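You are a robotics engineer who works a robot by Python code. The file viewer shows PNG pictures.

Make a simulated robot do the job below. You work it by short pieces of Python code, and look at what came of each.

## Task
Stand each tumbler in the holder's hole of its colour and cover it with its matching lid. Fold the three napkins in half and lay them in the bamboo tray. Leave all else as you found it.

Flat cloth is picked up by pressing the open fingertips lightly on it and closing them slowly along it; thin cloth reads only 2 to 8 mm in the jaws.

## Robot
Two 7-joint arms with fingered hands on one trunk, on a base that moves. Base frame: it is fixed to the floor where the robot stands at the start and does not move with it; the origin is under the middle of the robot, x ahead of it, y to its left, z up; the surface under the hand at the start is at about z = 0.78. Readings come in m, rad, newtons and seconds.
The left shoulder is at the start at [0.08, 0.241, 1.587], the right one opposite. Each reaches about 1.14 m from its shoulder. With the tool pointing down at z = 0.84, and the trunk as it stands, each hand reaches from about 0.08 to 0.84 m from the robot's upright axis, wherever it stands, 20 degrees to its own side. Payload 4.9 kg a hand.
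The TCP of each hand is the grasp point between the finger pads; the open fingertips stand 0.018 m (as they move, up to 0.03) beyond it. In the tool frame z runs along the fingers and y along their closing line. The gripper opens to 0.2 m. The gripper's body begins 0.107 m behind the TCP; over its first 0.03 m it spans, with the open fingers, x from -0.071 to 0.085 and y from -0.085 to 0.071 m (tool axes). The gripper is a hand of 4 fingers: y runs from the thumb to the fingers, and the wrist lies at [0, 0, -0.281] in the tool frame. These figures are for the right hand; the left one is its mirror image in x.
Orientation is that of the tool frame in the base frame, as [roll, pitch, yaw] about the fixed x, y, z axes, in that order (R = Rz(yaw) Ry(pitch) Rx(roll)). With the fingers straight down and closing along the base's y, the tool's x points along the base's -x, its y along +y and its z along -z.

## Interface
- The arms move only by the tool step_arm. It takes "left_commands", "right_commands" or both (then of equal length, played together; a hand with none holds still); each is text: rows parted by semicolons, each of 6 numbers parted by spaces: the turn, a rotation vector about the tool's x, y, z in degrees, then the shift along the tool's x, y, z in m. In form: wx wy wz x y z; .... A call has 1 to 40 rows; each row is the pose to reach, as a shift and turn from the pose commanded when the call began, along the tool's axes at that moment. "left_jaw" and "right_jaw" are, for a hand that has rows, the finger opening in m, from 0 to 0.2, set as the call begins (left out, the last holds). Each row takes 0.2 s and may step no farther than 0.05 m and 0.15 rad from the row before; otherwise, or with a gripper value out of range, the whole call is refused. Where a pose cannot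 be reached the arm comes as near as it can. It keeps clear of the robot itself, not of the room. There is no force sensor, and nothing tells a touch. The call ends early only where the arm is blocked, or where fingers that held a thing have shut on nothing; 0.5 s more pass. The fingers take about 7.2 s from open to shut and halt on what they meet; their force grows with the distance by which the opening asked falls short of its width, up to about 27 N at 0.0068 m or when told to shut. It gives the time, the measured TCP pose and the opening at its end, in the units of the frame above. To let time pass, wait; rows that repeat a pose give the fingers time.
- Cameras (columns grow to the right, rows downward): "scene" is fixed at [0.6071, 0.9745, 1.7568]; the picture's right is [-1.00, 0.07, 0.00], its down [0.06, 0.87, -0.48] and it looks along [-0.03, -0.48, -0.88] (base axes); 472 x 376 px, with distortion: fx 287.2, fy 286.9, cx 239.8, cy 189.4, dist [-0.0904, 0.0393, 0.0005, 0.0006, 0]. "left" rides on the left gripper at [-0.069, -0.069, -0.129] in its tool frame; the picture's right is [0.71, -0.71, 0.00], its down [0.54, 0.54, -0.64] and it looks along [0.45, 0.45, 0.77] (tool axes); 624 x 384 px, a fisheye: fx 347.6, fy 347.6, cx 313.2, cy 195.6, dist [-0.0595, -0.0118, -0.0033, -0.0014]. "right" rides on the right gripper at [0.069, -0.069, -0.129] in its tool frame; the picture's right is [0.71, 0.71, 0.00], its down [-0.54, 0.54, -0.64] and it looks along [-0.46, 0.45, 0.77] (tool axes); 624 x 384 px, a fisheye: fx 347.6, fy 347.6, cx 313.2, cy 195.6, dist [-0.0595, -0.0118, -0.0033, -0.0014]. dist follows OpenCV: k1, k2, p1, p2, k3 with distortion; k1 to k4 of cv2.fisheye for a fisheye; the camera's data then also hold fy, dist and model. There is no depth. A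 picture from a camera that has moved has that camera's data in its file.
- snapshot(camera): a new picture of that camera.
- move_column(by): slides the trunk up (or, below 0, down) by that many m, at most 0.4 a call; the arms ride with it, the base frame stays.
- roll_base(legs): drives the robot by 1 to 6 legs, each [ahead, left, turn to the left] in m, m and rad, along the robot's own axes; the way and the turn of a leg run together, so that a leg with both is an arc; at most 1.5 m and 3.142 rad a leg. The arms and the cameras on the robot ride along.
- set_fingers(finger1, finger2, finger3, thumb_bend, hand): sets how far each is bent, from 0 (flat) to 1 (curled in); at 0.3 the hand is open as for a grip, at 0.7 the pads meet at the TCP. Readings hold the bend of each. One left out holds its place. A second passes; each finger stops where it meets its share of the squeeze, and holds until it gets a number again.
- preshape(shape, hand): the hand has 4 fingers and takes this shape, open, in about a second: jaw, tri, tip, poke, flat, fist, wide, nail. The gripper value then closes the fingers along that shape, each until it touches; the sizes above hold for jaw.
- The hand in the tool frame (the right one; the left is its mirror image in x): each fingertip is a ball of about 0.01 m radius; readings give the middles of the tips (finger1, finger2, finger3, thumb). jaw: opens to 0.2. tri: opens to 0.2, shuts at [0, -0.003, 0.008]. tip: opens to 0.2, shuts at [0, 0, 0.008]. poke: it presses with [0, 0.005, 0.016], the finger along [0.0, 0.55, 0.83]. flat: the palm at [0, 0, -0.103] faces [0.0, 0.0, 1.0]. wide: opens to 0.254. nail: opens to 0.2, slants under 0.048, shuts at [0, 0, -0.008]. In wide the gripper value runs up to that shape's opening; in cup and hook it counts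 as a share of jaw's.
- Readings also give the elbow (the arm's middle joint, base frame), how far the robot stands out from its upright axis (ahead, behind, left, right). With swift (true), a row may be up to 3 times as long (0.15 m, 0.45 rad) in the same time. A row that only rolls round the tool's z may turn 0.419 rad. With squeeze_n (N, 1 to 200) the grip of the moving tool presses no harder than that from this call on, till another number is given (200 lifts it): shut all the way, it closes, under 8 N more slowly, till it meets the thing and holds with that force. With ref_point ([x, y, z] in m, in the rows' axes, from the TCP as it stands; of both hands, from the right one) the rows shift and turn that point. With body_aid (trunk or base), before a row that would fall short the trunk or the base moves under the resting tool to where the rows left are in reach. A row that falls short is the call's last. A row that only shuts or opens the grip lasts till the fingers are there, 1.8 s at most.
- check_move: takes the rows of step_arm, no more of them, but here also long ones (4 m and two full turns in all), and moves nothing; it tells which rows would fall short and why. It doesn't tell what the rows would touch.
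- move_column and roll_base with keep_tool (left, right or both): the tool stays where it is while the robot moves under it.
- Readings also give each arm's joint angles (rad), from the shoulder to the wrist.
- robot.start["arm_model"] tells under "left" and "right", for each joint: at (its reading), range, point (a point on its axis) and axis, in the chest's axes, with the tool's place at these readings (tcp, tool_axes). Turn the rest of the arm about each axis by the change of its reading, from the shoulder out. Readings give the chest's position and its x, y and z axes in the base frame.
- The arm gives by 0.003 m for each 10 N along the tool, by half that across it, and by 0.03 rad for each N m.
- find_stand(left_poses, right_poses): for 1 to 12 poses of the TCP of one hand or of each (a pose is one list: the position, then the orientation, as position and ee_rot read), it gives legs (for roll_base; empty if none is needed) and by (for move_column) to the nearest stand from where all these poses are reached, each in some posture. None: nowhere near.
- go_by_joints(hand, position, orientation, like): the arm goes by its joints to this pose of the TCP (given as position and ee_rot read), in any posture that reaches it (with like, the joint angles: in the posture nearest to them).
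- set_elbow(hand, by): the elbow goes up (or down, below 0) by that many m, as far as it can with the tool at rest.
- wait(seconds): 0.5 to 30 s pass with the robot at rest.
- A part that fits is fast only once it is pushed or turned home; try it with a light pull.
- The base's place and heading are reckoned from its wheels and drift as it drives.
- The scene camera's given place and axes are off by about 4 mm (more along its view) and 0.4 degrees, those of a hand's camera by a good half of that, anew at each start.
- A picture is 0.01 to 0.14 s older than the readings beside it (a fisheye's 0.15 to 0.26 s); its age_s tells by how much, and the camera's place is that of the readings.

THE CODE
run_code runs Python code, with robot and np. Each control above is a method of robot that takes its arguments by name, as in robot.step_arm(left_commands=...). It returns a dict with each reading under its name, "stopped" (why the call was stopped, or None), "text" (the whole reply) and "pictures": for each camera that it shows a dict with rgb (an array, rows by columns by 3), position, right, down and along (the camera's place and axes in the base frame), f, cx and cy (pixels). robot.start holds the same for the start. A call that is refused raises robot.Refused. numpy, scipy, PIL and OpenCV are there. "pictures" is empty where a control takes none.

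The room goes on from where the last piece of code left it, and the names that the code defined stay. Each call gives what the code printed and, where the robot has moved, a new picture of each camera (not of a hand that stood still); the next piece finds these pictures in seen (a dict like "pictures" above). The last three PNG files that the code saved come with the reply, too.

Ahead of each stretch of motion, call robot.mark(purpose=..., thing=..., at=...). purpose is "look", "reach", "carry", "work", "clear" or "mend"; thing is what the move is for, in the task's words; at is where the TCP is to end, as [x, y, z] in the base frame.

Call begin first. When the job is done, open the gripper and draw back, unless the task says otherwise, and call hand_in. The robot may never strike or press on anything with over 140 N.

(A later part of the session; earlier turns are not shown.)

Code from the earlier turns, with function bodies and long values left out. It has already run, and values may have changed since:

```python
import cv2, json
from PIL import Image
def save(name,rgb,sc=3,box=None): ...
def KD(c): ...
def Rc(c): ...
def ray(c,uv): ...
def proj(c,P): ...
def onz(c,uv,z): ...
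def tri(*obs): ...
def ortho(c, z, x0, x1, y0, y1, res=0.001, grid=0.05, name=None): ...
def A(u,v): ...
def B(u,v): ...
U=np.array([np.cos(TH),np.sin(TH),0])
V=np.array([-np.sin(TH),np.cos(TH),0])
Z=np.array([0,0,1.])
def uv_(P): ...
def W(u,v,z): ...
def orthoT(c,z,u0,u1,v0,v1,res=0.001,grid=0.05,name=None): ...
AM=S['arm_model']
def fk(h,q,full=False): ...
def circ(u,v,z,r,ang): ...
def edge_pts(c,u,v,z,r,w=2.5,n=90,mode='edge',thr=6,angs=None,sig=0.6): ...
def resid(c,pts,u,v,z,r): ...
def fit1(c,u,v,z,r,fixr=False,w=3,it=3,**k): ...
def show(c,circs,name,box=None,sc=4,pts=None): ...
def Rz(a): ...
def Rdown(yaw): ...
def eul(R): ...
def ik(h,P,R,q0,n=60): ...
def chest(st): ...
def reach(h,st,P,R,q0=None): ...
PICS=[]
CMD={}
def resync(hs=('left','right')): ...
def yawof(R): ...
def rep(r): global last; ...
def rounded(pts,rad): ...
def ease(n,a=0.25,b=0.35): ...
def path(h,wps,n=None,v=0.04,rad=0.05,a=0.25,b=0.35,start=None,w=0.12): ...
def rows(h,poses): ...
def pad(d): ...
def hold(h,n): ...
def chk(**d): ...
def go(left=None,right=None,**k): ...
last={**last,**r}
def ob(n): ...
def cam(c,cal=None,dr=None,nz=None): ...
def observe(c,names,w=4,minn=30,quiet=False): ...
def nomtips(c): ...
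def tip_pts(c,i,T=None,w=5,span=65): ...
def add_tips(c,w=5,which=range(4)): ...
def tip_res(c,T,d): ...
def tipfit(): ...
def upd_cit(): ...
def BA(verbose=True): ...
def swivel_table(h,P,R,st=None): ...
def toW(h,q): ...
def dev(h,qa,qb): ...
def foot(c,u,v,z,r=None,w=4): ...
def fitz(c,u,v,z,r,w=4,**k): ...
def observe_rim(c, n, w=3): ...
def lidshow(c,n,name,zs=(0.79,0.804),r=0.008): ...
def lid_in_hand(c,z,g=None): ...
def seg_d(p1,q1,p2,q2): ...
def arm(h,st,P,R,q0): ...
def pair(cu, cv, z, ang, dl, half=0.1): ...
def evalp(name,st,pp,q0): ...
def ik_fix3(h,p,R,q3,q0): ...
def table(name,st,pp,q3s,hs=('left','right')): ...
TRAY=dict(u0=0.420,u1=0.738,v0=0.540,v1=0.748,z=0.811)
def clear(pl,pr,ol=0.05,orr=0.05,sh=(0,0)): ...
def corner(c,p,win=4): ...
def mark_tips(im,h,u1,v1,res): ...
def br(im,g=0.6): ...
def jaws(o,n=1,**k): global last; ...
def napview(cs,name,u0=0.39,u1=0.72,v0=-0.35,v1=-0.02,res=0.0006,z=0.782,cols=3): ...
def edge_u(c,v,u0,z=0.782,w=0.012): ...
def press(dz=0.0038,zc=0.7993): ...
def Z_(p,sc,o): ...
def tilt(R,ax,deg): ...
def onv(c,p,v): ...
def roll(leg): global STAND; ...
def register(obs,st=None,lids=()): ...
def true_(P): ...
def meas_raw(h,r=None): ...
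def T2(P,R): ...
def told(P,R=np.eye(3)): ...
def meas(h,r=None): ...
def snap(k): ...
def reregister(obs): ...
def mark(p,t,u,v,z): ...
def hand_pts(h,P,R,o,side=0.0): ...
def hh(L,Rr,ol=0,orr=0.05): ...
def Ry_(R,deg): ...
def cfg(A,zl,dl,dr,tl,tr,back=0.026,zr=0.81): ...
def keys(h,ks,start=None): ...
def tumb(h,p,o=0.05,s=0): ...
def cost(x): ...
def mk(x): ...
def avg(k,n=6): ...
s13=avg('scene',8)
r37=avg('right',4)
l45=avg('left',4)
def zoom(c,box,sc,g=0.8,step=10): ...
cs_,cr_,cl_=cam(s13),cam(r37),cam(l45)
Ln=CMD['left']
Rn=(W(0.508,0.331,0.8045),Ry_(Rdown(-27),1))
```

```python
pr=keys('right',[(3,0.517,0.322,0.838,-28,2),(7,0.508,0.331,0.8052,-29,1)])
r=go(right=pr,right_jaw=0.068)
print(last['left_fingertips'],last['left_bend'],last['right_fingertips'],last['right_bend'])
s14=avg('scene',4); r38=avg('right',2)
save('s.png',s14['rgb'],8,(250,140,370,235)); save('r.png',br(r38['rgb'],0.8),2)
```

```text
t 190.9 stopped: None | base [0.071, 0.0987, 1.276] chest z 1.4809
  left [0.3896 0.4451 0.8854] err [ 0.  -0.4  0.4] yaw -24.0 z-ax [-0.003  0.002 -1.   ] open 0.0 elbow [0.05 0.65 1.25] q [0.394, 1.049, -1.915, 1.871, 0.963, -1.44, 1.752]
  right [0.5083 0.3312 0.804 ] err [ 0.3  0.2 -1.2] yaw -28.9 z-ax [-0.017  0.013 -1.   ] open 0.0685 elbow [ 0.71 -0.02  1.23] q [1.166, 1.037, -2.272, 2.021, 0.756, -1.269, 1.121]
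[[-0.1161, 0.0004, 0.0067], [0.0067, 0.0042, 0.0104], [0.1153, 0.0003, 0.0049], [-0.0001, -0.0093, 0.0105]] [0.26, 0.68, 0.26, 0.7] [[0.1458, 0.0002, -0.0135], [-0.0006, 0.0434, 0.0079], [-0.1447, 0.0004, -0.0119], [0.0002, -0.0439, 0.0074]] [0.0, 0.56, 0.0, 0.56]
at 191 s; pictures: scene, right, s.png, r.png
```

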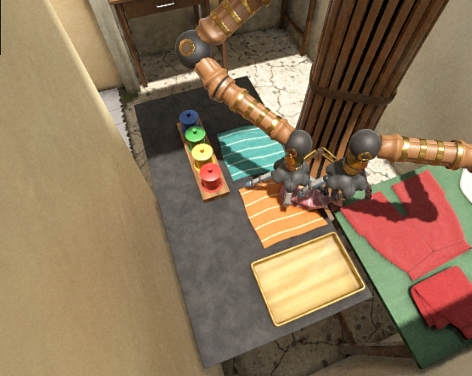

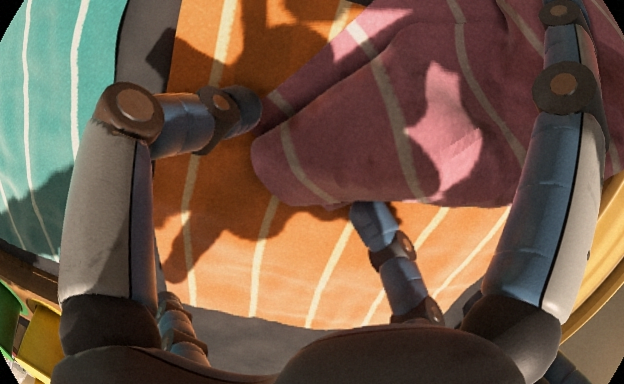

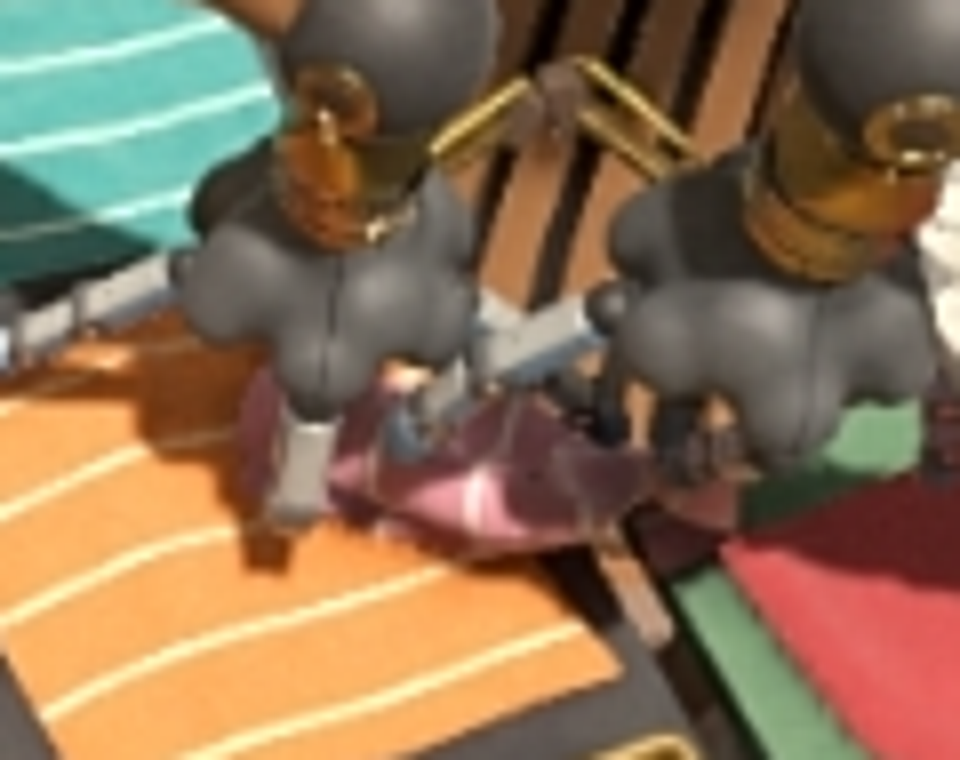

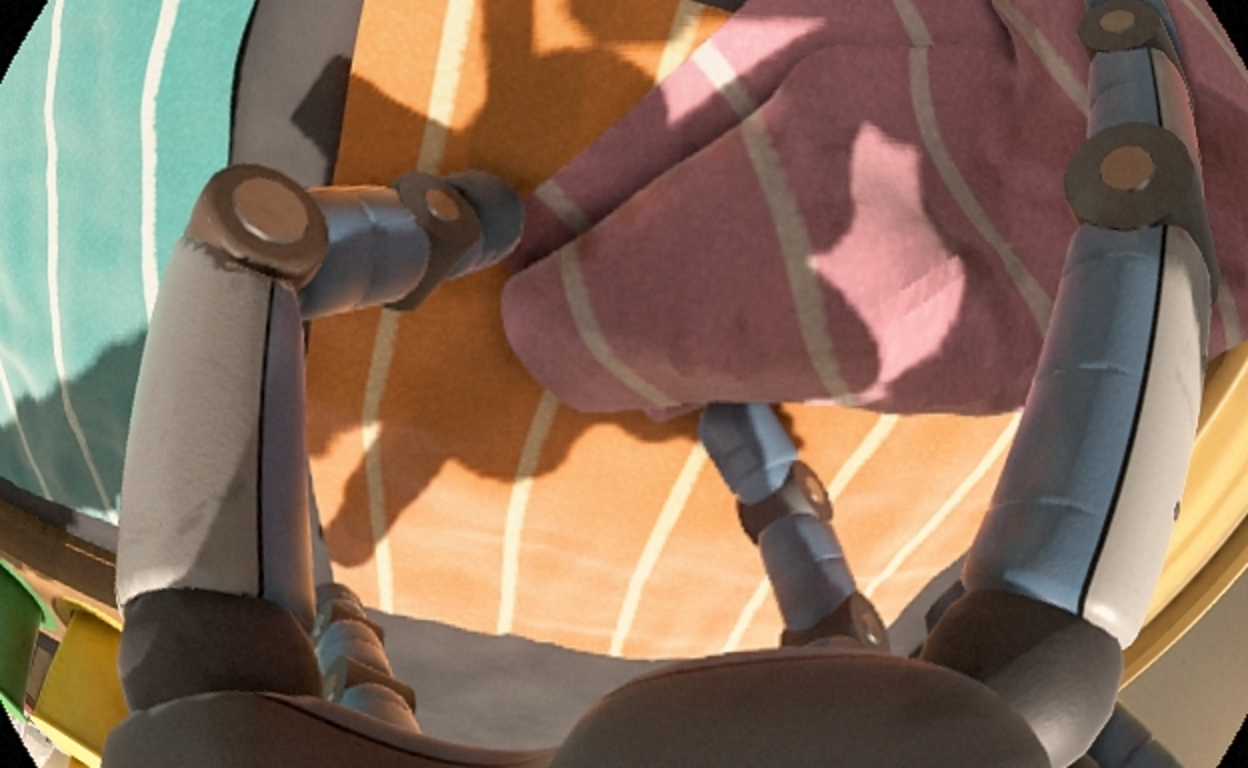

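```python
pr=keys('right',[(3,0.5045,0.3338,0.8056,-31,1),(11,0.5045,0.3338,0.8075,-31,1)])
r=go(right=pr,right_jaw=0.0,squeeze_n=12)
print(last['left_fingertips'],last['left_bend'],last['right_fingertips'],last['right_bend'])
s15=avg('scene',4); r39=avg('right',2)
save('s.png',s15['rgb'],8,(250,140,370,235)); save('r.png',br(r39['rgb'],0.7),2)
```

```text
t 193.5 stopped: None | base [0.071, 0.0987, 1.276] chest z 1.481
  left [0.3896 0.4453 0.8854] err [-0.  -0.2  0.4] yaw -23.9 z-ax [-0.003  0.002 -1.   ] open 0.0 elbow [0.05 0.65 1.25] q [0.394, 1.049, -1.915, 1.869, 0.965, -1.44, 1.752]
  right [0.5039 0.3346 0.8076] err [-0.6  0.8  0.1] yaw -31.1 z-ax [-0.01   0.021 -1.   ] open 0.0 elbow [ 0.71 -0.02  1.23] q [1.169, 1.021, -2.264, 2.032, 0.74, -1.29, 1.162]
[[-0.1156, -0.0002, 0.0063], [0.0075, 0.0057, 0.011], [0.116, 0.0003, 0.0061], [0.0002, -0.0103, 0.0099]] [0.27, 0.68, 0.26, 0.7] [[0.1458, 0.0002, -0.0135], [0.0, 0.0093, 0.0132], [-0.1447, 0.0004, -0.0119], [0.0009, -0.0108, 0.0103]] [0.0, 0.67, 0.0, 0.7]
at 194 s; pictures: scene, right, s.png, r.png
```

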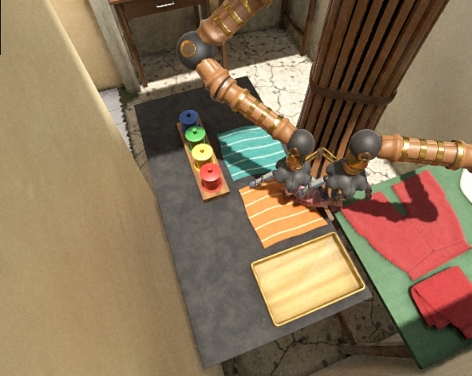

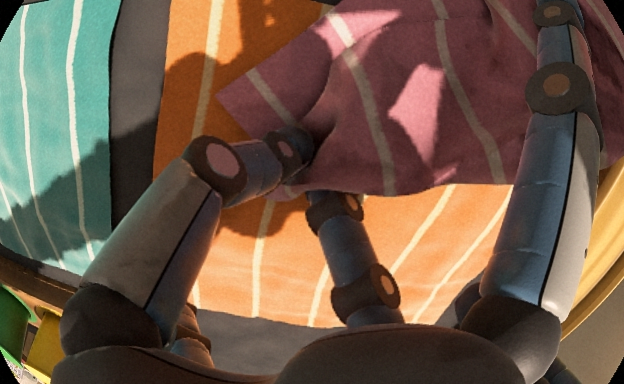

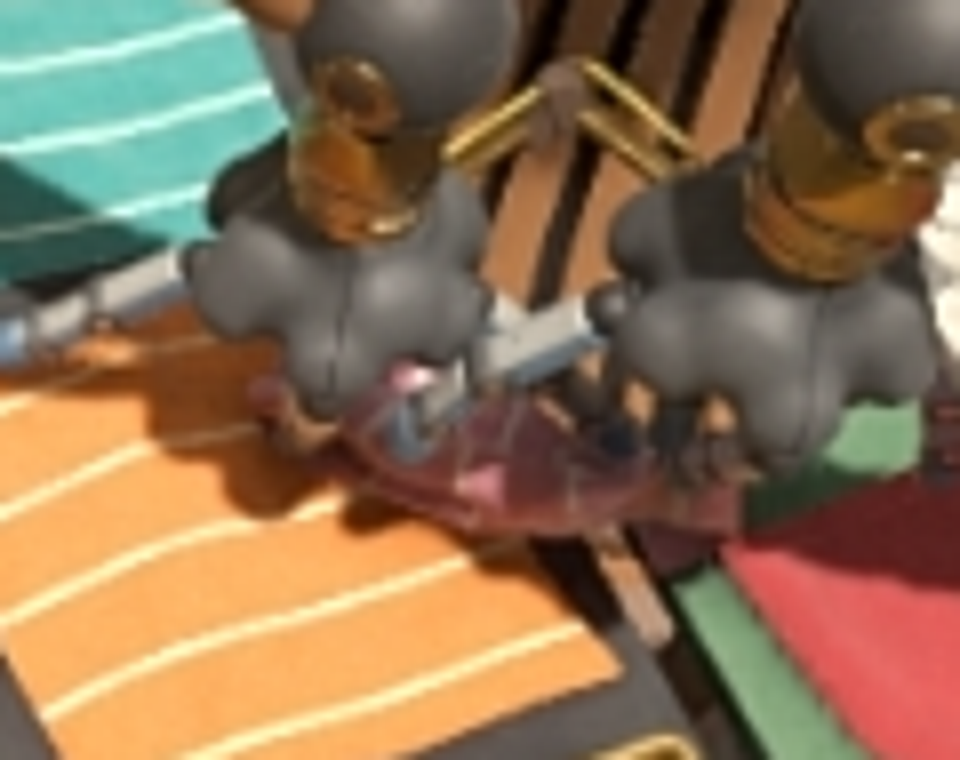

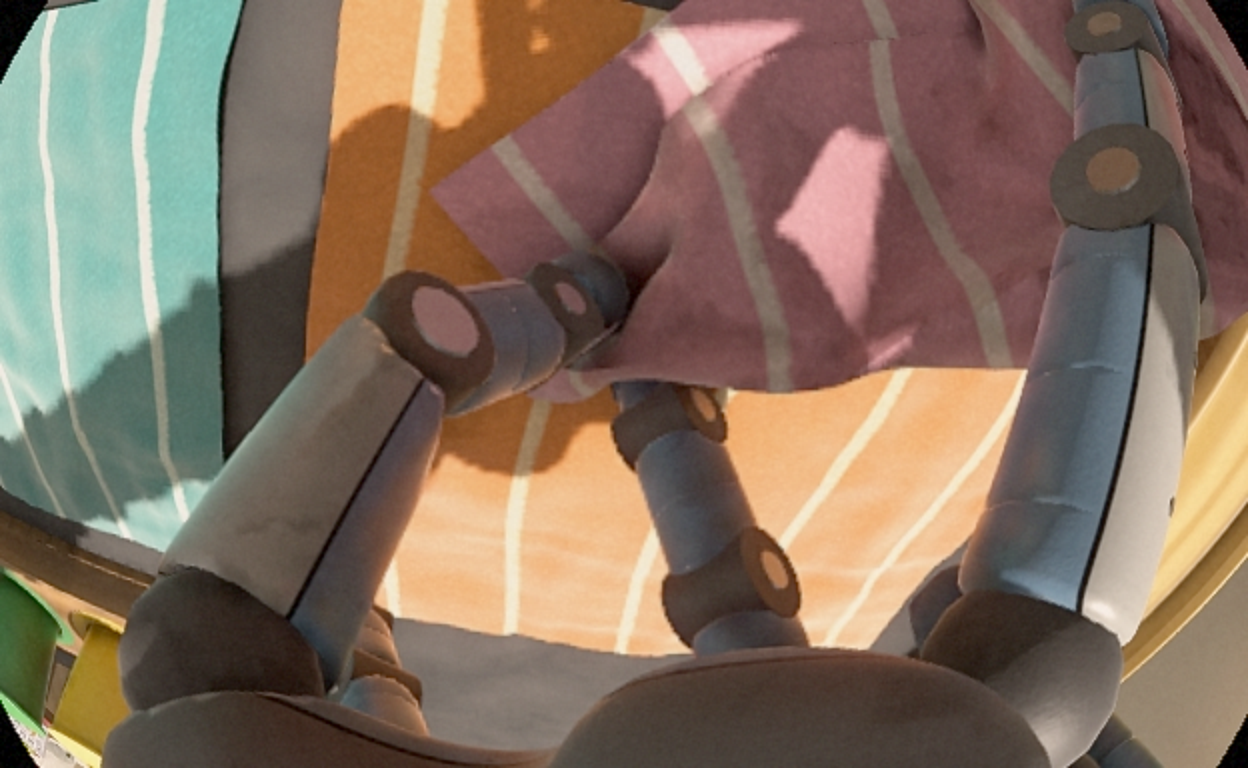

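```python
def pr2(cu,cv,A,half,zl,zr,dl=19,dr=16):
    d=np.array([np.cos(np.radians(A)),np.sin(np.radians(A))])*half
    return (cu-d[0],cv-d[1],zl,A+dl,0),(cu+d[0],cv+d[1],zr,A+dr,0)
def seq(ks):
    return keys('left',[(k[0],*k[1][0]) for k in ks]),keys('right',[(k[0],*k[1][1]) for k in ks])
def report(pl,pr,ol=0,orr=0,step=1):
    pp=pad({'l':pl,'r':pr})
    for i,(a_,b_) in enumerate(zip(pp['l'],pp['r'])):
        if i%step==0 or i==len(pp['l'])-1: print(i+1,np.round(uv_(a_[0]),3),round(yawof(a_[1])),np.round(uv_(b_[0]),3),round(yawof(b_[1])),'d %.3f hh %.3f tumb %.3f'%(np.linalg.norm(a_[0]-b_[0]),hh(a_,b_,ol,orr),tumb('right',b_,orr)))
def ck(pl=None,pr=None,n=700):
    d=pad({h:p for h,p in(('left',pl),('right',pr)) if p is not None}); t=robot.check_move(**{h+'_commands':rows(h,p) for h,p in d.items()})['text']; print('check:',t[:n] if 'every row is in reach' not in t else 'every row is in reach')
K=[(4,pr2(0.455,0.392,-43,0.089,0.905,0.862)),(8,pr2(0.485,0.415,-35,0.092,0.953,0.928)),(12,pr2(0.53,0.46,-18,0.0935,0.962,0.94)),(16,pr2(0.57,0.505,-3,0.0935,0.955,0.933)),(20,pr2(0.575,0.60,-5,0.0935,0.90,0.885)),(26,pr2(0.575,0.705,-8,0.094,0.818,0.816))]
pl,pr=seq(K); report(pl,pr,step=2); ck(pl,pr)
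print(AM['left']['range'],AM['right']['range'])
```

```text
1 [0.39  0.446 0.887] -24 [0.506 0.333 0.813] -31 d 0.178 hh 0.007 tumb 0.091
3 [0.39  0.45  0.898] -24 [0.514 0.332 0.845] -28 d 0.180 hh 0.015 tumb 0.082
5 [0.392 0.456 0.916] -23 [0.527 0.334 0.88 ] -26 d 0.185 hh 0.023 tumb 0.072
7 [0.403 0.463 0.945] -19 [0.548 0.351 0.918] -22 d 0.185 hh 0.019 tumb 0.073
9 [0.416 0.473 0.957] -13 [0.574 0.376 0.933] -16 d 0.186 hh 0.017 tumb 0.095
11 [0.433 0.483 0.961] -3 [0.605 0.413 0.939] -6 d 0.188 hh 0.017 tumb 0.147
13 [0.451 0.494 0.961] 6 [0.633 0.448 0.939] 3 d 0.189 hh 0.017 tumb 0.185
15 [0.471 0.503 0.958] 14 [0.658 0.481 0.936] 11 d 0.189 hh 0.015 tumb 0.196
17 [0.479 0.526 0.947] 16 [0.665 0.522 0.926] 13 d 0.188 hh 0.020 tumb 0.226
19 [0.481 0.582 0.916] 15 [0.668 0.57  0.899] 12 d 0.188 hh 0.016 tumb 0.264
21 [0.482 0.631 0.884] 13 [0.668 0.613 0.872] 10 d 0.188 hh 0.012 tumb 0.303
23 [0.482 0.679 0.849] 12 [0.668 0.657 0.842] 9 d 0.188 hh 0.009 tumb 0.345
25 [0.482 0.713 0.822] 11 [0.668 0.687 0.819] 8 d 0.188 hh 0.007 tumb 0.376
26 [0.482 0.718 0.818] 11 [0.668 0.692 0.816] 8 d 0.188 hh 0.006 tumb 0.380
check: every row is in reach
[[-1.8675, 1.8675], [-1.15192, 2.16421], [-2.56563, 2.56563], [0.03491, 2.56563], [-2.86234, 2.86234], [-2.00713, 2.00713], [-3.00197, 3.00197]] [[-1.8675, 1.8675], [-1.15192, 2.16421], [-2.56563, 2.56563], [0.03491, 2.56563], [-2.86234, 2.86234], [-2.00713, 2.00713], [-3.00197, 3.00197]]
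at 194 s; pictures: scene
```

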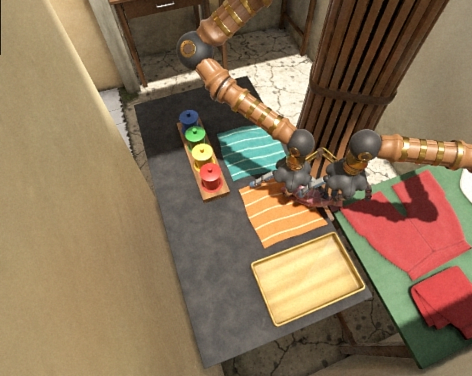

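```python
def P_(k): return (W(*k[:3]),Ry_(Rdown(k[3]),k[4]))
for dz in(0.045,0.022,0.0):
  for half in(0.0935,):
    print('dz',dz)
    for dl in(8,12,16,20):
        print('  dl',dl,['%d:%.3f'%(dr,hh(*[P_(k) for k in pr2(0.5,0.5,0,half,0.9+dz,0.9,dl,dr)],0,0)) for dr in(4,8,12,16,20)])
```

```text
dz 0.045
  dl 8 ['4:-0.007', '8:-0.001', '12:0.005', '16:0.010', '20:0.016']
  dl 12 ['4:-0.000', '8:0.005', '12:0.011', '16:0.017', '20:0.023']
  dl 16 ['4:0.006', '8:0.012', '12:0.018', '16:0.024', '20:0.029']
  dl 20 ['4:0.013', '8:0.019', '12:0.024', '16:0.027', '20:0.027']
dz 0.022
  dl 8 ['4:-0.008', '8:-0.002', '12:0.004', '16:0.010', '20:0.016']
  dl 12 ['4:-0.002', '8:0.005', '12:0.011', '16:0.017', '20:0.023']
  dl 16 ['4:0.004', '8:0.011', '12:0.017', '16:0.021', '20:0.020']
  dl 20 ['4:0.009', '8:0.015', '12:0.017', '16:0.016', '20:0.016']
dz 0.0
  dl 8 ['4:-0.009', '8:-0.002', '12:0.005', '16:0.011', '20:0.017']
  dl 12 ['4:-0.003', '8:0.004', '12:0.011', '16:0.014', '20:0.011']
  dl 16 ['4:0.003', '8:0.010', '12:0.011', '16:0.008', '20:0.006']
  dl 20 ['4:0.007', '8:0.009', '12:0.005', '16:0.003', '20:0.002']
at 194 s; pictures: none, as the robot has not moved
```

```python
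K=[(4,pr2(0.457,0.393,-43,0.089,0.905,0.862,18,16)),(8,pr2(0.49,0.415,-35,0.092,0.953,0.926,14,19)),(12,pr2(0.525,0.445,-22,0.093,0.968,0.943,12,20))]
pl,pr=seq(K); report(pl,pr,step=2)
mark('carry','pink napkin',0.668,0.692,0.816)
r=go(left=pl,right=pr)
print(last['left_fingertips'],last['left_bend'],last['right_fingertips'],last['right_bend'])
s16=avg('scene',4); r40=avg('right',2); l46=avg('left',2)
save('s.png',s16['rgb'],7,(220,130,370,280)); save('r.png',br(r40['rgb'],0.7),2); save('l.png',br(l46['rgb'],0.7),2)
```

```text
1 [0.39  0.446 0.887] -24 [0.506 0.334 0.813] -31 d 0.178 hh 0.007 tumb 0.091
3 [0.391 0.451 0.898] -25 [0.516 0.333 0.845] -28 d 0.180 hh 0.015 tumb 0.081
5 [0.395 0.457 0.915] -25 [0.53  0.335 0.879] -25 d 0.185 hh 0.024 tumb 0.071
7 [0.408 0.464 0.944] -22 [0.554 0.352 0.915] -19 d 0.186 hh 0.024 tumb 0.073
9 [0.422 0.471 0.959] -18 [0.579 0.375 0.932] -12 d 0.186 hh 0.023 tumb 0.100
11 [0.436 0.479 0.967] -11 [0.606 0.404 0.942] -4 d 0.187 hh 0.022 tumb 0.146
12 [0.439 0.48  0.968] -10 [0.611 0.41  0.943] -2 d 0.188 hh 0.022 tumb 0.156
t 196.9 stopped: None | base [0.071, 0.0987, 1.276] chest z 1.4806
  left [0.4389 0.4792 0.9681] err [ 0.1 -0.6  0.1] yaw -9.9 z-ax [ 0.004  0.003 -1.   ] open 0.0 elbow [0.08 0.65 1.28] q [0.337, 1.112, -1.726, 1.84, 1.08, -1.552, 1.932]
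  right [0.6102 0.4103 0.9433] err [-1.   0.1  0.3] yaw -2.0 z-ax [ 0.     0.006 -1.   ] open 0.0 elbow [0.77 0.03 1.35] q [1.037, 1.316, -2.002, 2.004, 1.138, -1.3, 0.557]
[[-0.1156, -0.0002, 0.0063], [0.0068, 0.0037, 0.0095], [0.116, 0.0003, 0.0061], [-0.0007, -0.0087, 0.0099]] [0.27, 0.69, 0.26, 0.7] [[0.115, 0.0001, 0.0059], [0.0005, 0.0081, 0.0116], [-0.1147, -0.0003, 0.0061], [0.0009, -0.0108, 0.0103]] [0.26, 0.67, 0.26, 0.7]
at 198 s; pictures: scene, right, left, s.png, r.png, l.png
```

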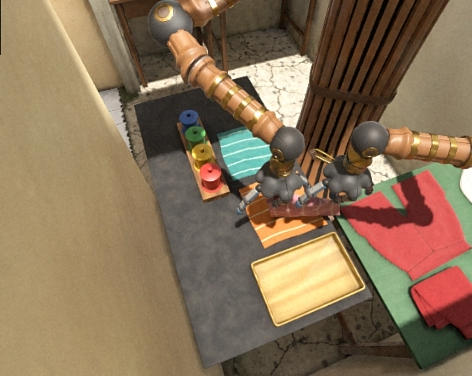

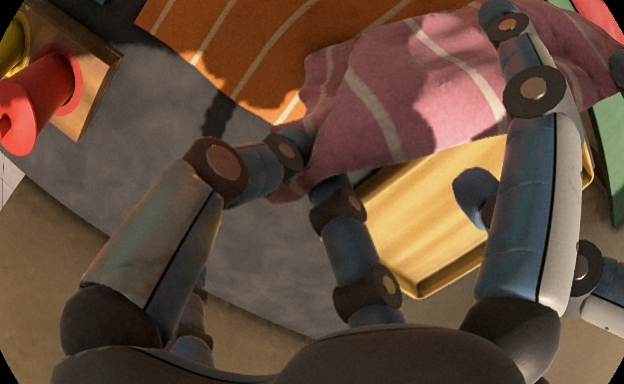

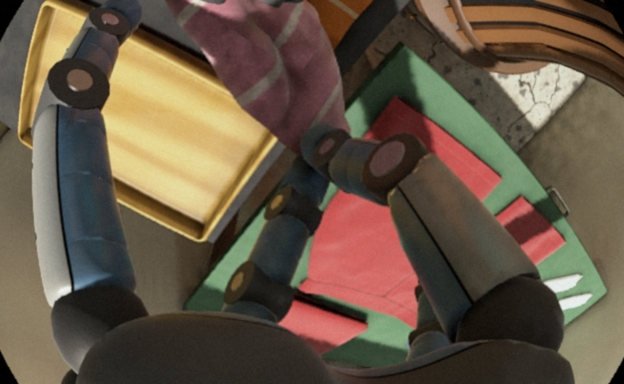

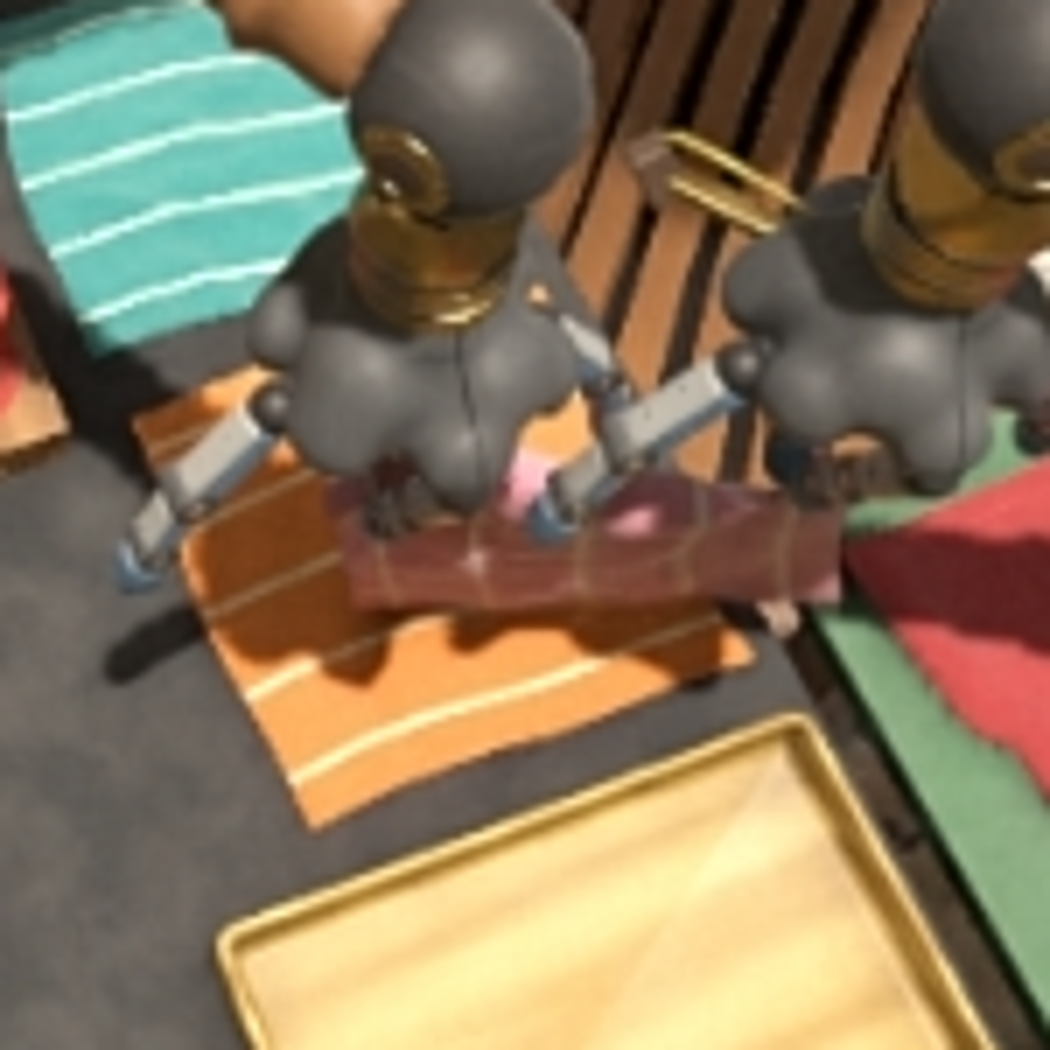

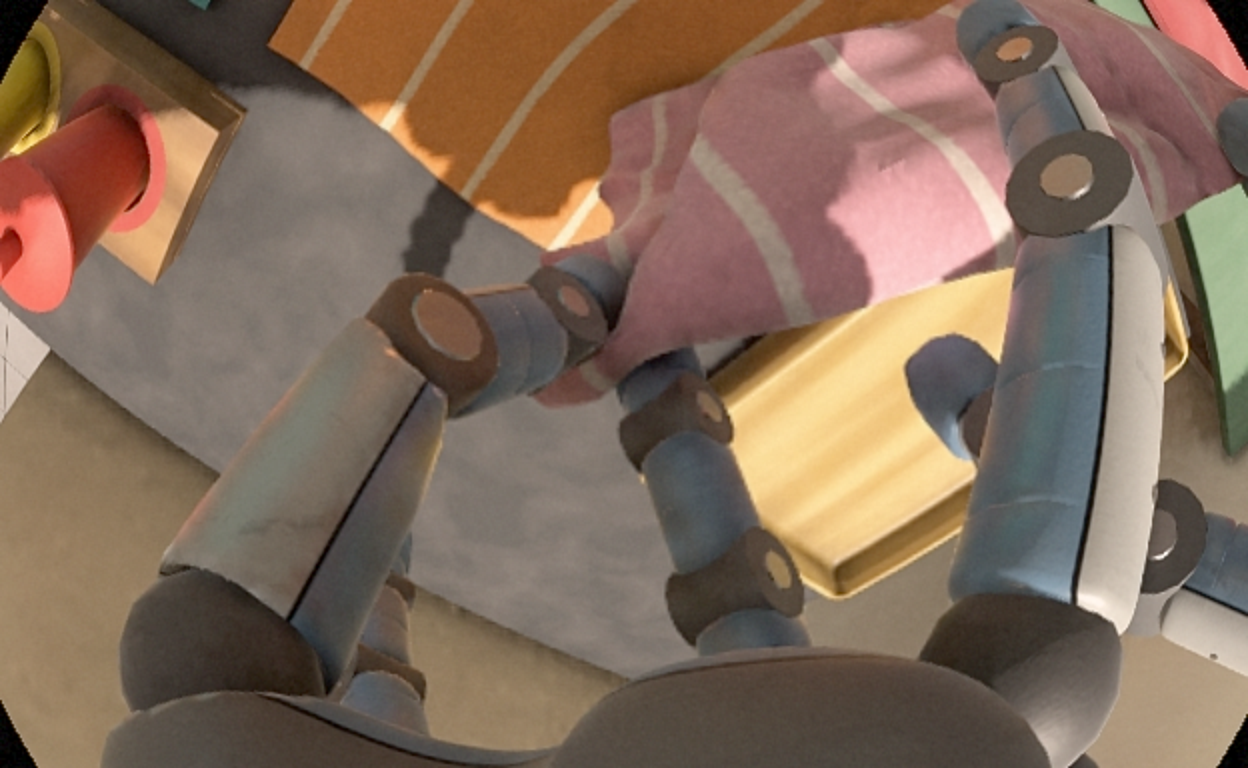

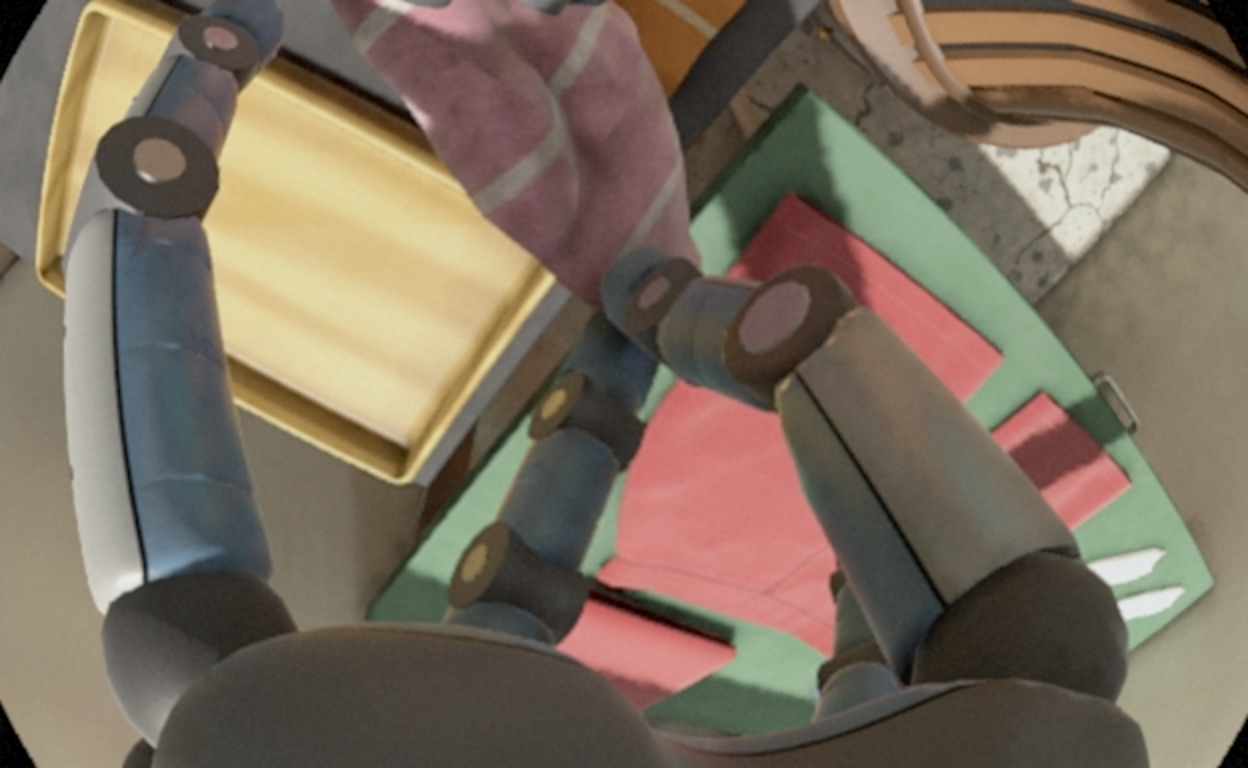

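```python
PL,PR=meas('left')[0],meas('right')[0]; d_=(PR-PL)*[1,1,0]; d_/=np.linalg.norm(d_); n_=np.cross(Z,d_)
def onp(c,px,off):
    r_=ray(c,np.array(px,float)); t=((PL+off*n_-c['position'])@n_)/(r_@n_); P=c['position']+t*r_; return 'along %.3f z %.3f'%((P-PL)@d_,P[2])
for off in(-0.01,0,0.01,0.02):
    print(off,'+v layer right',onp(cam(s16),(270.2,216.2),off),'left',onp(cam(s16),(339.2,215.2),off),'| -v layer right corner',onp(cam(r40),(306,56),-off))
# shadows: sun direction from the right far side finger tip and its shadow
tipP=meas('right')[0]+meas('right')[1]@np.array(last['right_fingertips'][2]); sh=onz(cam(s16),np.array([220+120/7-.5,130+668/7-.5]),0.7805); print('sun',uv_(tipP-sh)/(tipP-sh)[2])
Image.fromarray(zoom(s16,(255,185,355,235),13,0.6)).save('s.png')
```

```text
-0.01 +v layer right along 0.183 z 0.790 left along -0.067 z 0.807 | -v layer right corner along 0.194 z 0.715
0 +v layer right along 0.186 z 0.812 left along -0.058 z 0.829 | -v layer right corner along 0.188 z 0.752
0.01 +v layer right along 0.188 z 0.835 left along -0.050 z 0.852 | -v layer right corner along 0.183 z 0.788
0.02 +v layer right along 0.191 z 0.858 left along -0.041 z 0.874 | -v layer right corner along 0.178 z 0.825
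sun [-0.0355  0.1249  1.    ]
at 198 s; pictures: s.png
```

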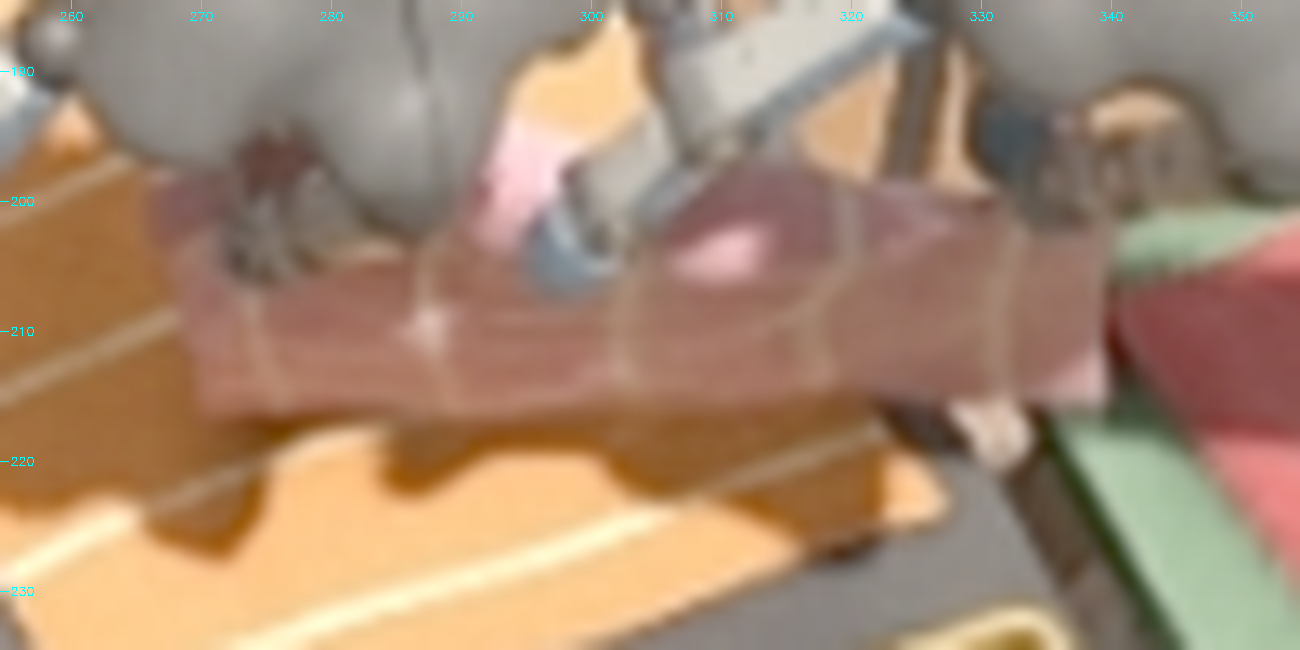

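```python
K=[(5,pr2(0.568,0.505,-6,0.0945,0.958,0.944,11,20)),(9,pr2(0.577,0.585,-3,0.095,0.915,0.903,10,20)),(13,pr2(0.577,0.655,-3,0.095,0.862,0.85,10,20)),(18,pr2(0.577,0.694,-3,0.095,0.826,0.8155,10,20))]
pl,pr=seq(K); report(pl,pr,step=2); ck(pl,pr)
def rim(h,p,o,s):
    X,rx=hand_pts(h,*p,o,s); u=X@U; v=X@V
    du=np.abs(u-(TRAY['u0']+TRAY['u1'])/2)-(TRAY['u1']-TRAY['u0'])/2; dv=np.abs(v-(TRAY['v0']+TRAY['v1'])/2)-(TRAY['v1']-TRAY['v0'])/2
    sd=np.hypot(np.maximum(du,0),np.maximum(dv,0))+np.minimum(np.maximum(du,dv),0); dw=np.maximum(np.abs(sd+0.004)-0.004,0)
    return (np.hypot(dw,np.maximum(X[:,2]-TRAY['z'],0))-rx).min()
print('rim',[round(min(rim(h,p,0,0.26) for p in pp_),3) for h,pp_ in(('left',pl),('right',pr))],[round(rim(h,pp_[-1],0.025,0),3) for h,pp_ in(('left',pl),('right',pr))])
orthoT(cam(s16),0.811,0.38,0.80,0.48,0.82,0.0005,0.05,'s.png');
```

```text
1 [0.442 0.482 0.968] -9 [0.616 0.416 0.943] -1 d 0.188 hh 0.023 tumb 0.165
3 [0.459 0.495 0.964] -1 [0.641 0.452 0.944] 8 d 0.188 hh 0.023 tumb 0.183
5 [0.474 0.515 0.958] 5 [0.662 0.495 0.944] 14 d 0.190 hh 0.022 tumb 0.209
7 [0.48  0.549 0.941] 6 [0.669 0.537 0.929] 16 d 0.190 hh 0.020 tumb 0.240
9 [0.482 0.59  0.915] 7 [0.672 0.58  0.903] 17 d 0.190 hh 0.021 tumb 0.274
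11 [0.482 0.629 0.887] 7 [0.672 0.619 0.875] 17 d 0.190 hh 0.020 tumb 0.309
13 [0.482 0.66  0.862] 7 [0.672 0.65  0.85 ] 17 d 0.190 hh 0.021 tumb 0.332
15 [0.482 0.682 0.843] 7 [0.672 0.672 0.831] 17 d 0.190 hh 0.021 tumb 0.349
17 [0.482 0.697 0.828] 7 [0.672 0.687 0.818] 17 d 0.190 hh 0.021 tumb 0.362
18 [0.482 0.699 0.826] 7 [0.672 0.689 0.816] 17 d 0.190 hh 0.021 tumb 0.364
check: every row is in reach
rim [np.float64(0.016), np.float64(0.018)] [np.float64(0.008), np.float64(0.01)]
at 198 s; pictures: scene, s.png
```

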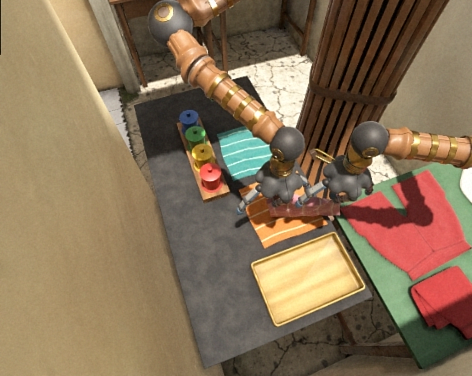

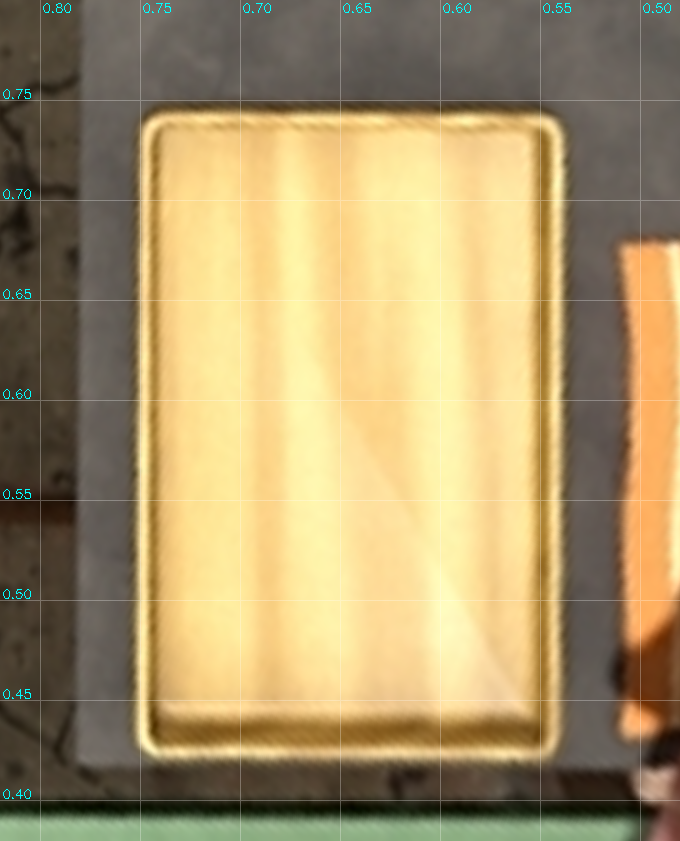

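```python
K=[(5,pr2(0.576,0.505,-6,0.0945,0.958,0.944,11,20)),(9,pr2(0.588,0.585,-3,0.095,0.915,0.903,10,20)),(13,pr2(0.588,0.655,-3,0.095,0.862,0.85,10,20)),(18,pr2(0.588,0.694,-3,0.095,0.826,0.8165,10,20))]
pl,pr=seq(K); ck(pl,pr)
mark('carry','pink napkin',0.683,0.689,0.8165)
r=go(left=pl,right=pr)
print(last['left_fingertips'],last['left_bend'],last['right_fingertips'],last['right_bend'])
s17=avg('scene',4); r41=avg('right',2); l47=avg('left',2)
save('s.png',s17['rgb'],6,(210,170,400,340)); save('r.png',br(r41['rgb'],0.7),2); save('l.png',br(l47['rgb'],0.7),2)
```

```text
check: every row is in reach
t 202.5 stopped: None | base [0.071, 0.0987, 1.276] chest z 1.4808
  left [0.4931 0.6994 0.8264] err [-0.   0.4  0.4] yaw 6.7 z-ax [-0.002  0.    -1.   ] open 0.0 elbow [0.12 0.62 1.25] q [0.197, 1.031, -1.607, 1.025, 1.11, -1.271, 1.587]
  right [0.6833 0.6894 0.8183] err [0.4 0.4 1.8] yaw 16.9 z-ax [ 0.002  0.007 -1.   ] open 0.0 elbow [0.62 0.3  1.29] q [0.286, 1.14, -1.761, 0.705, 1.41, -1.115, -0.356]
[[-0.1156, -0.0002, 0.0063], [0.0081, 0.0044, 0.0104], [0.116, 0.0003, 0.0061], [0.0001, -0.0085, 0.01]] [0.27, 0.69, 0.26, 0.7] [[0.115, 0.0001, 0.0059], [0.0005, 0.0081, 0.0116], [-0.1147, -0.0003, 0.0061], [0.0009, -0.0108, 0.0103]] [0.26, 0.67, 0.26, 0.7]
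at 202 s; pictures: scene, right, left, s.png, r.png, l.png
```

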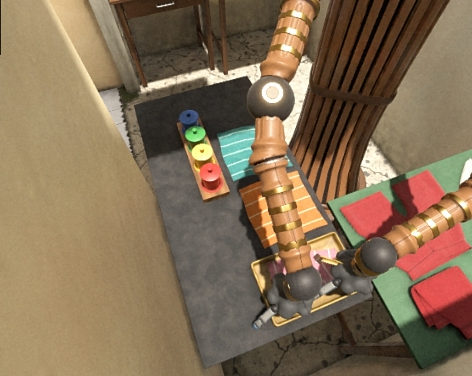

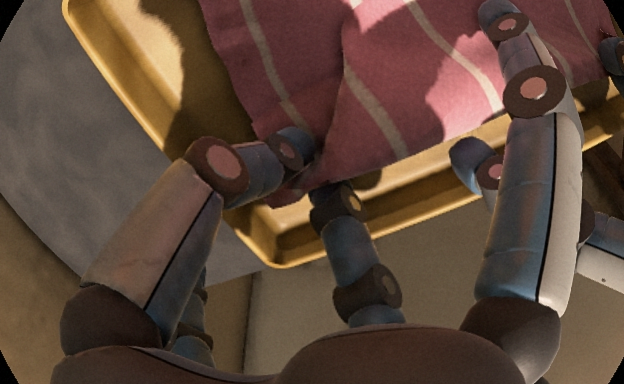

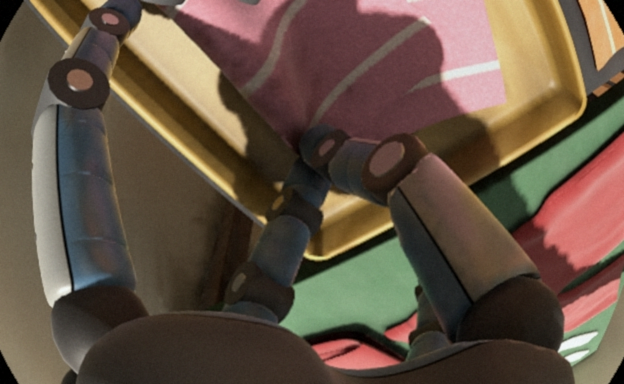

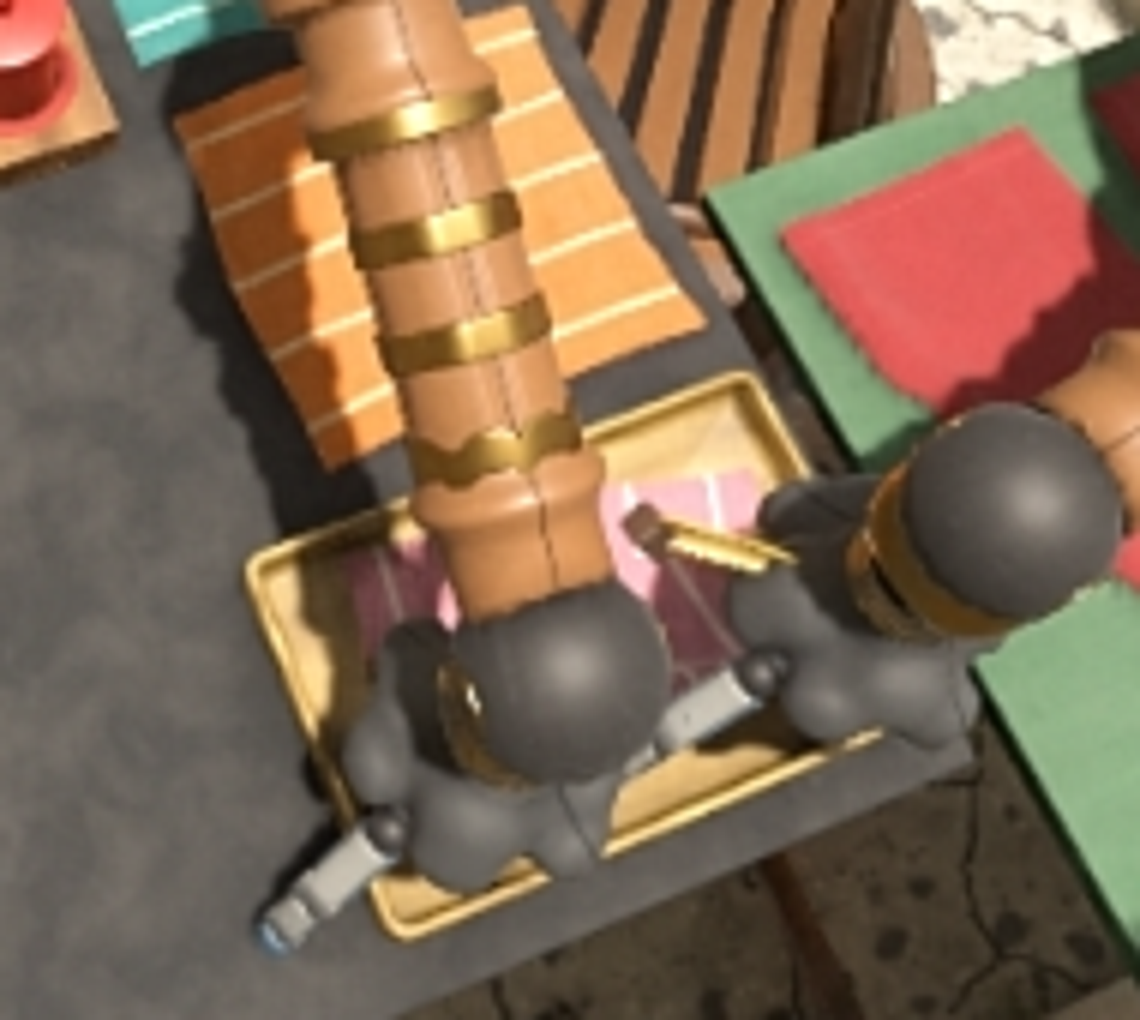

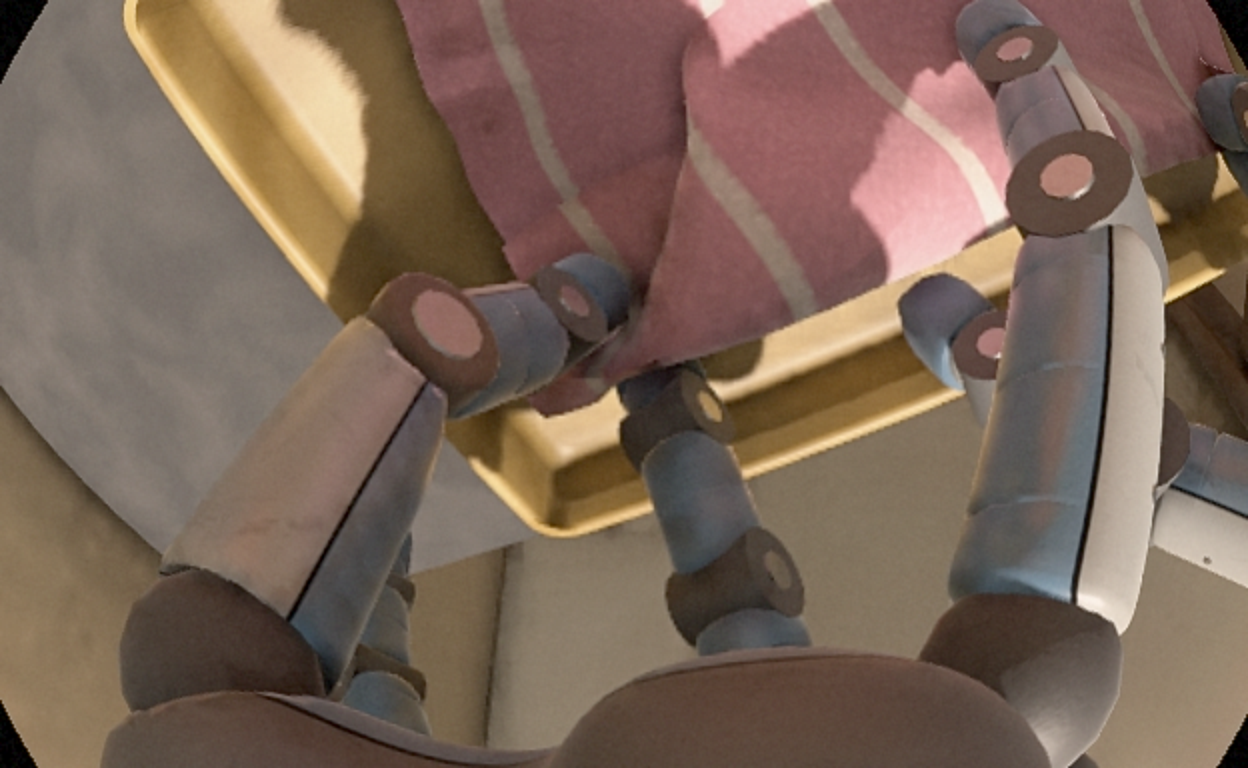

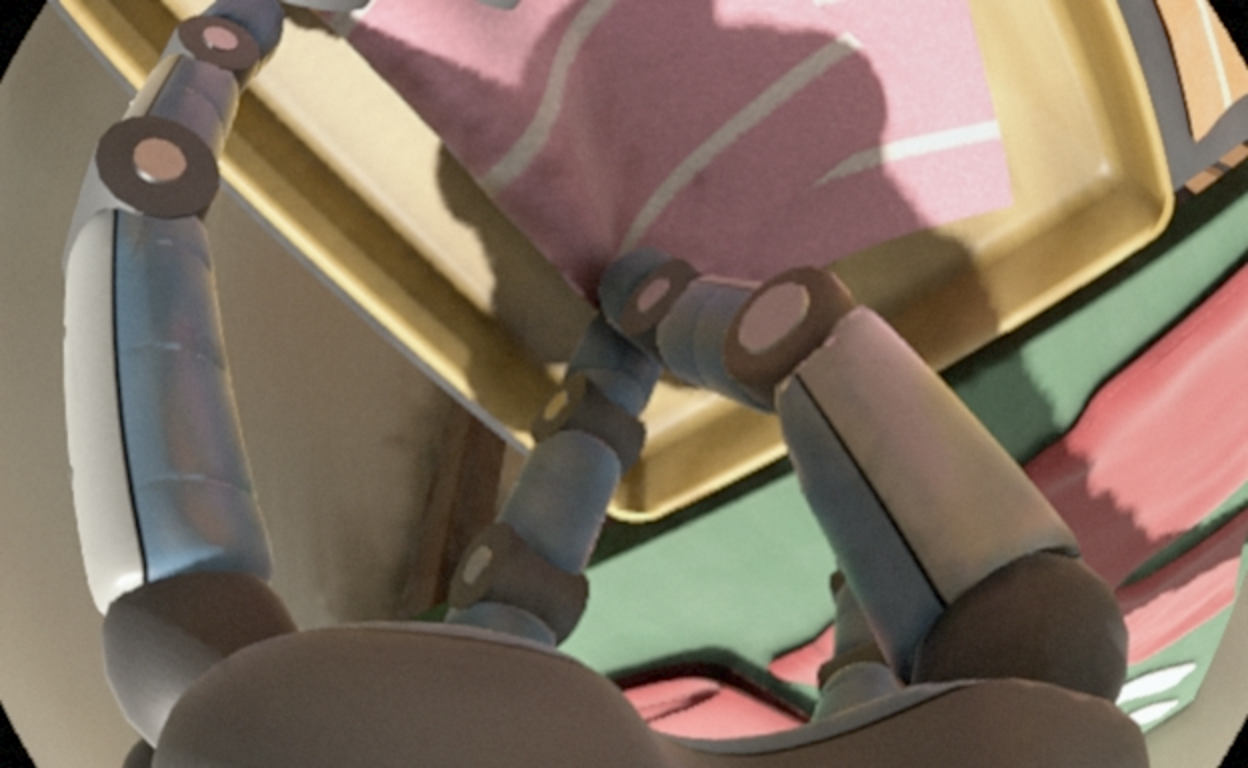

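```python
napview([l47,r41,s17],'s.png',0.41,0.76,0.52,0.76,0.0005,0.788)
Image.fromarray(zoom(l47,(290,0,540,160),5,0.8,20)).save('l.png')
```

```text
at 202 s; pictures: s.png, l.png
```

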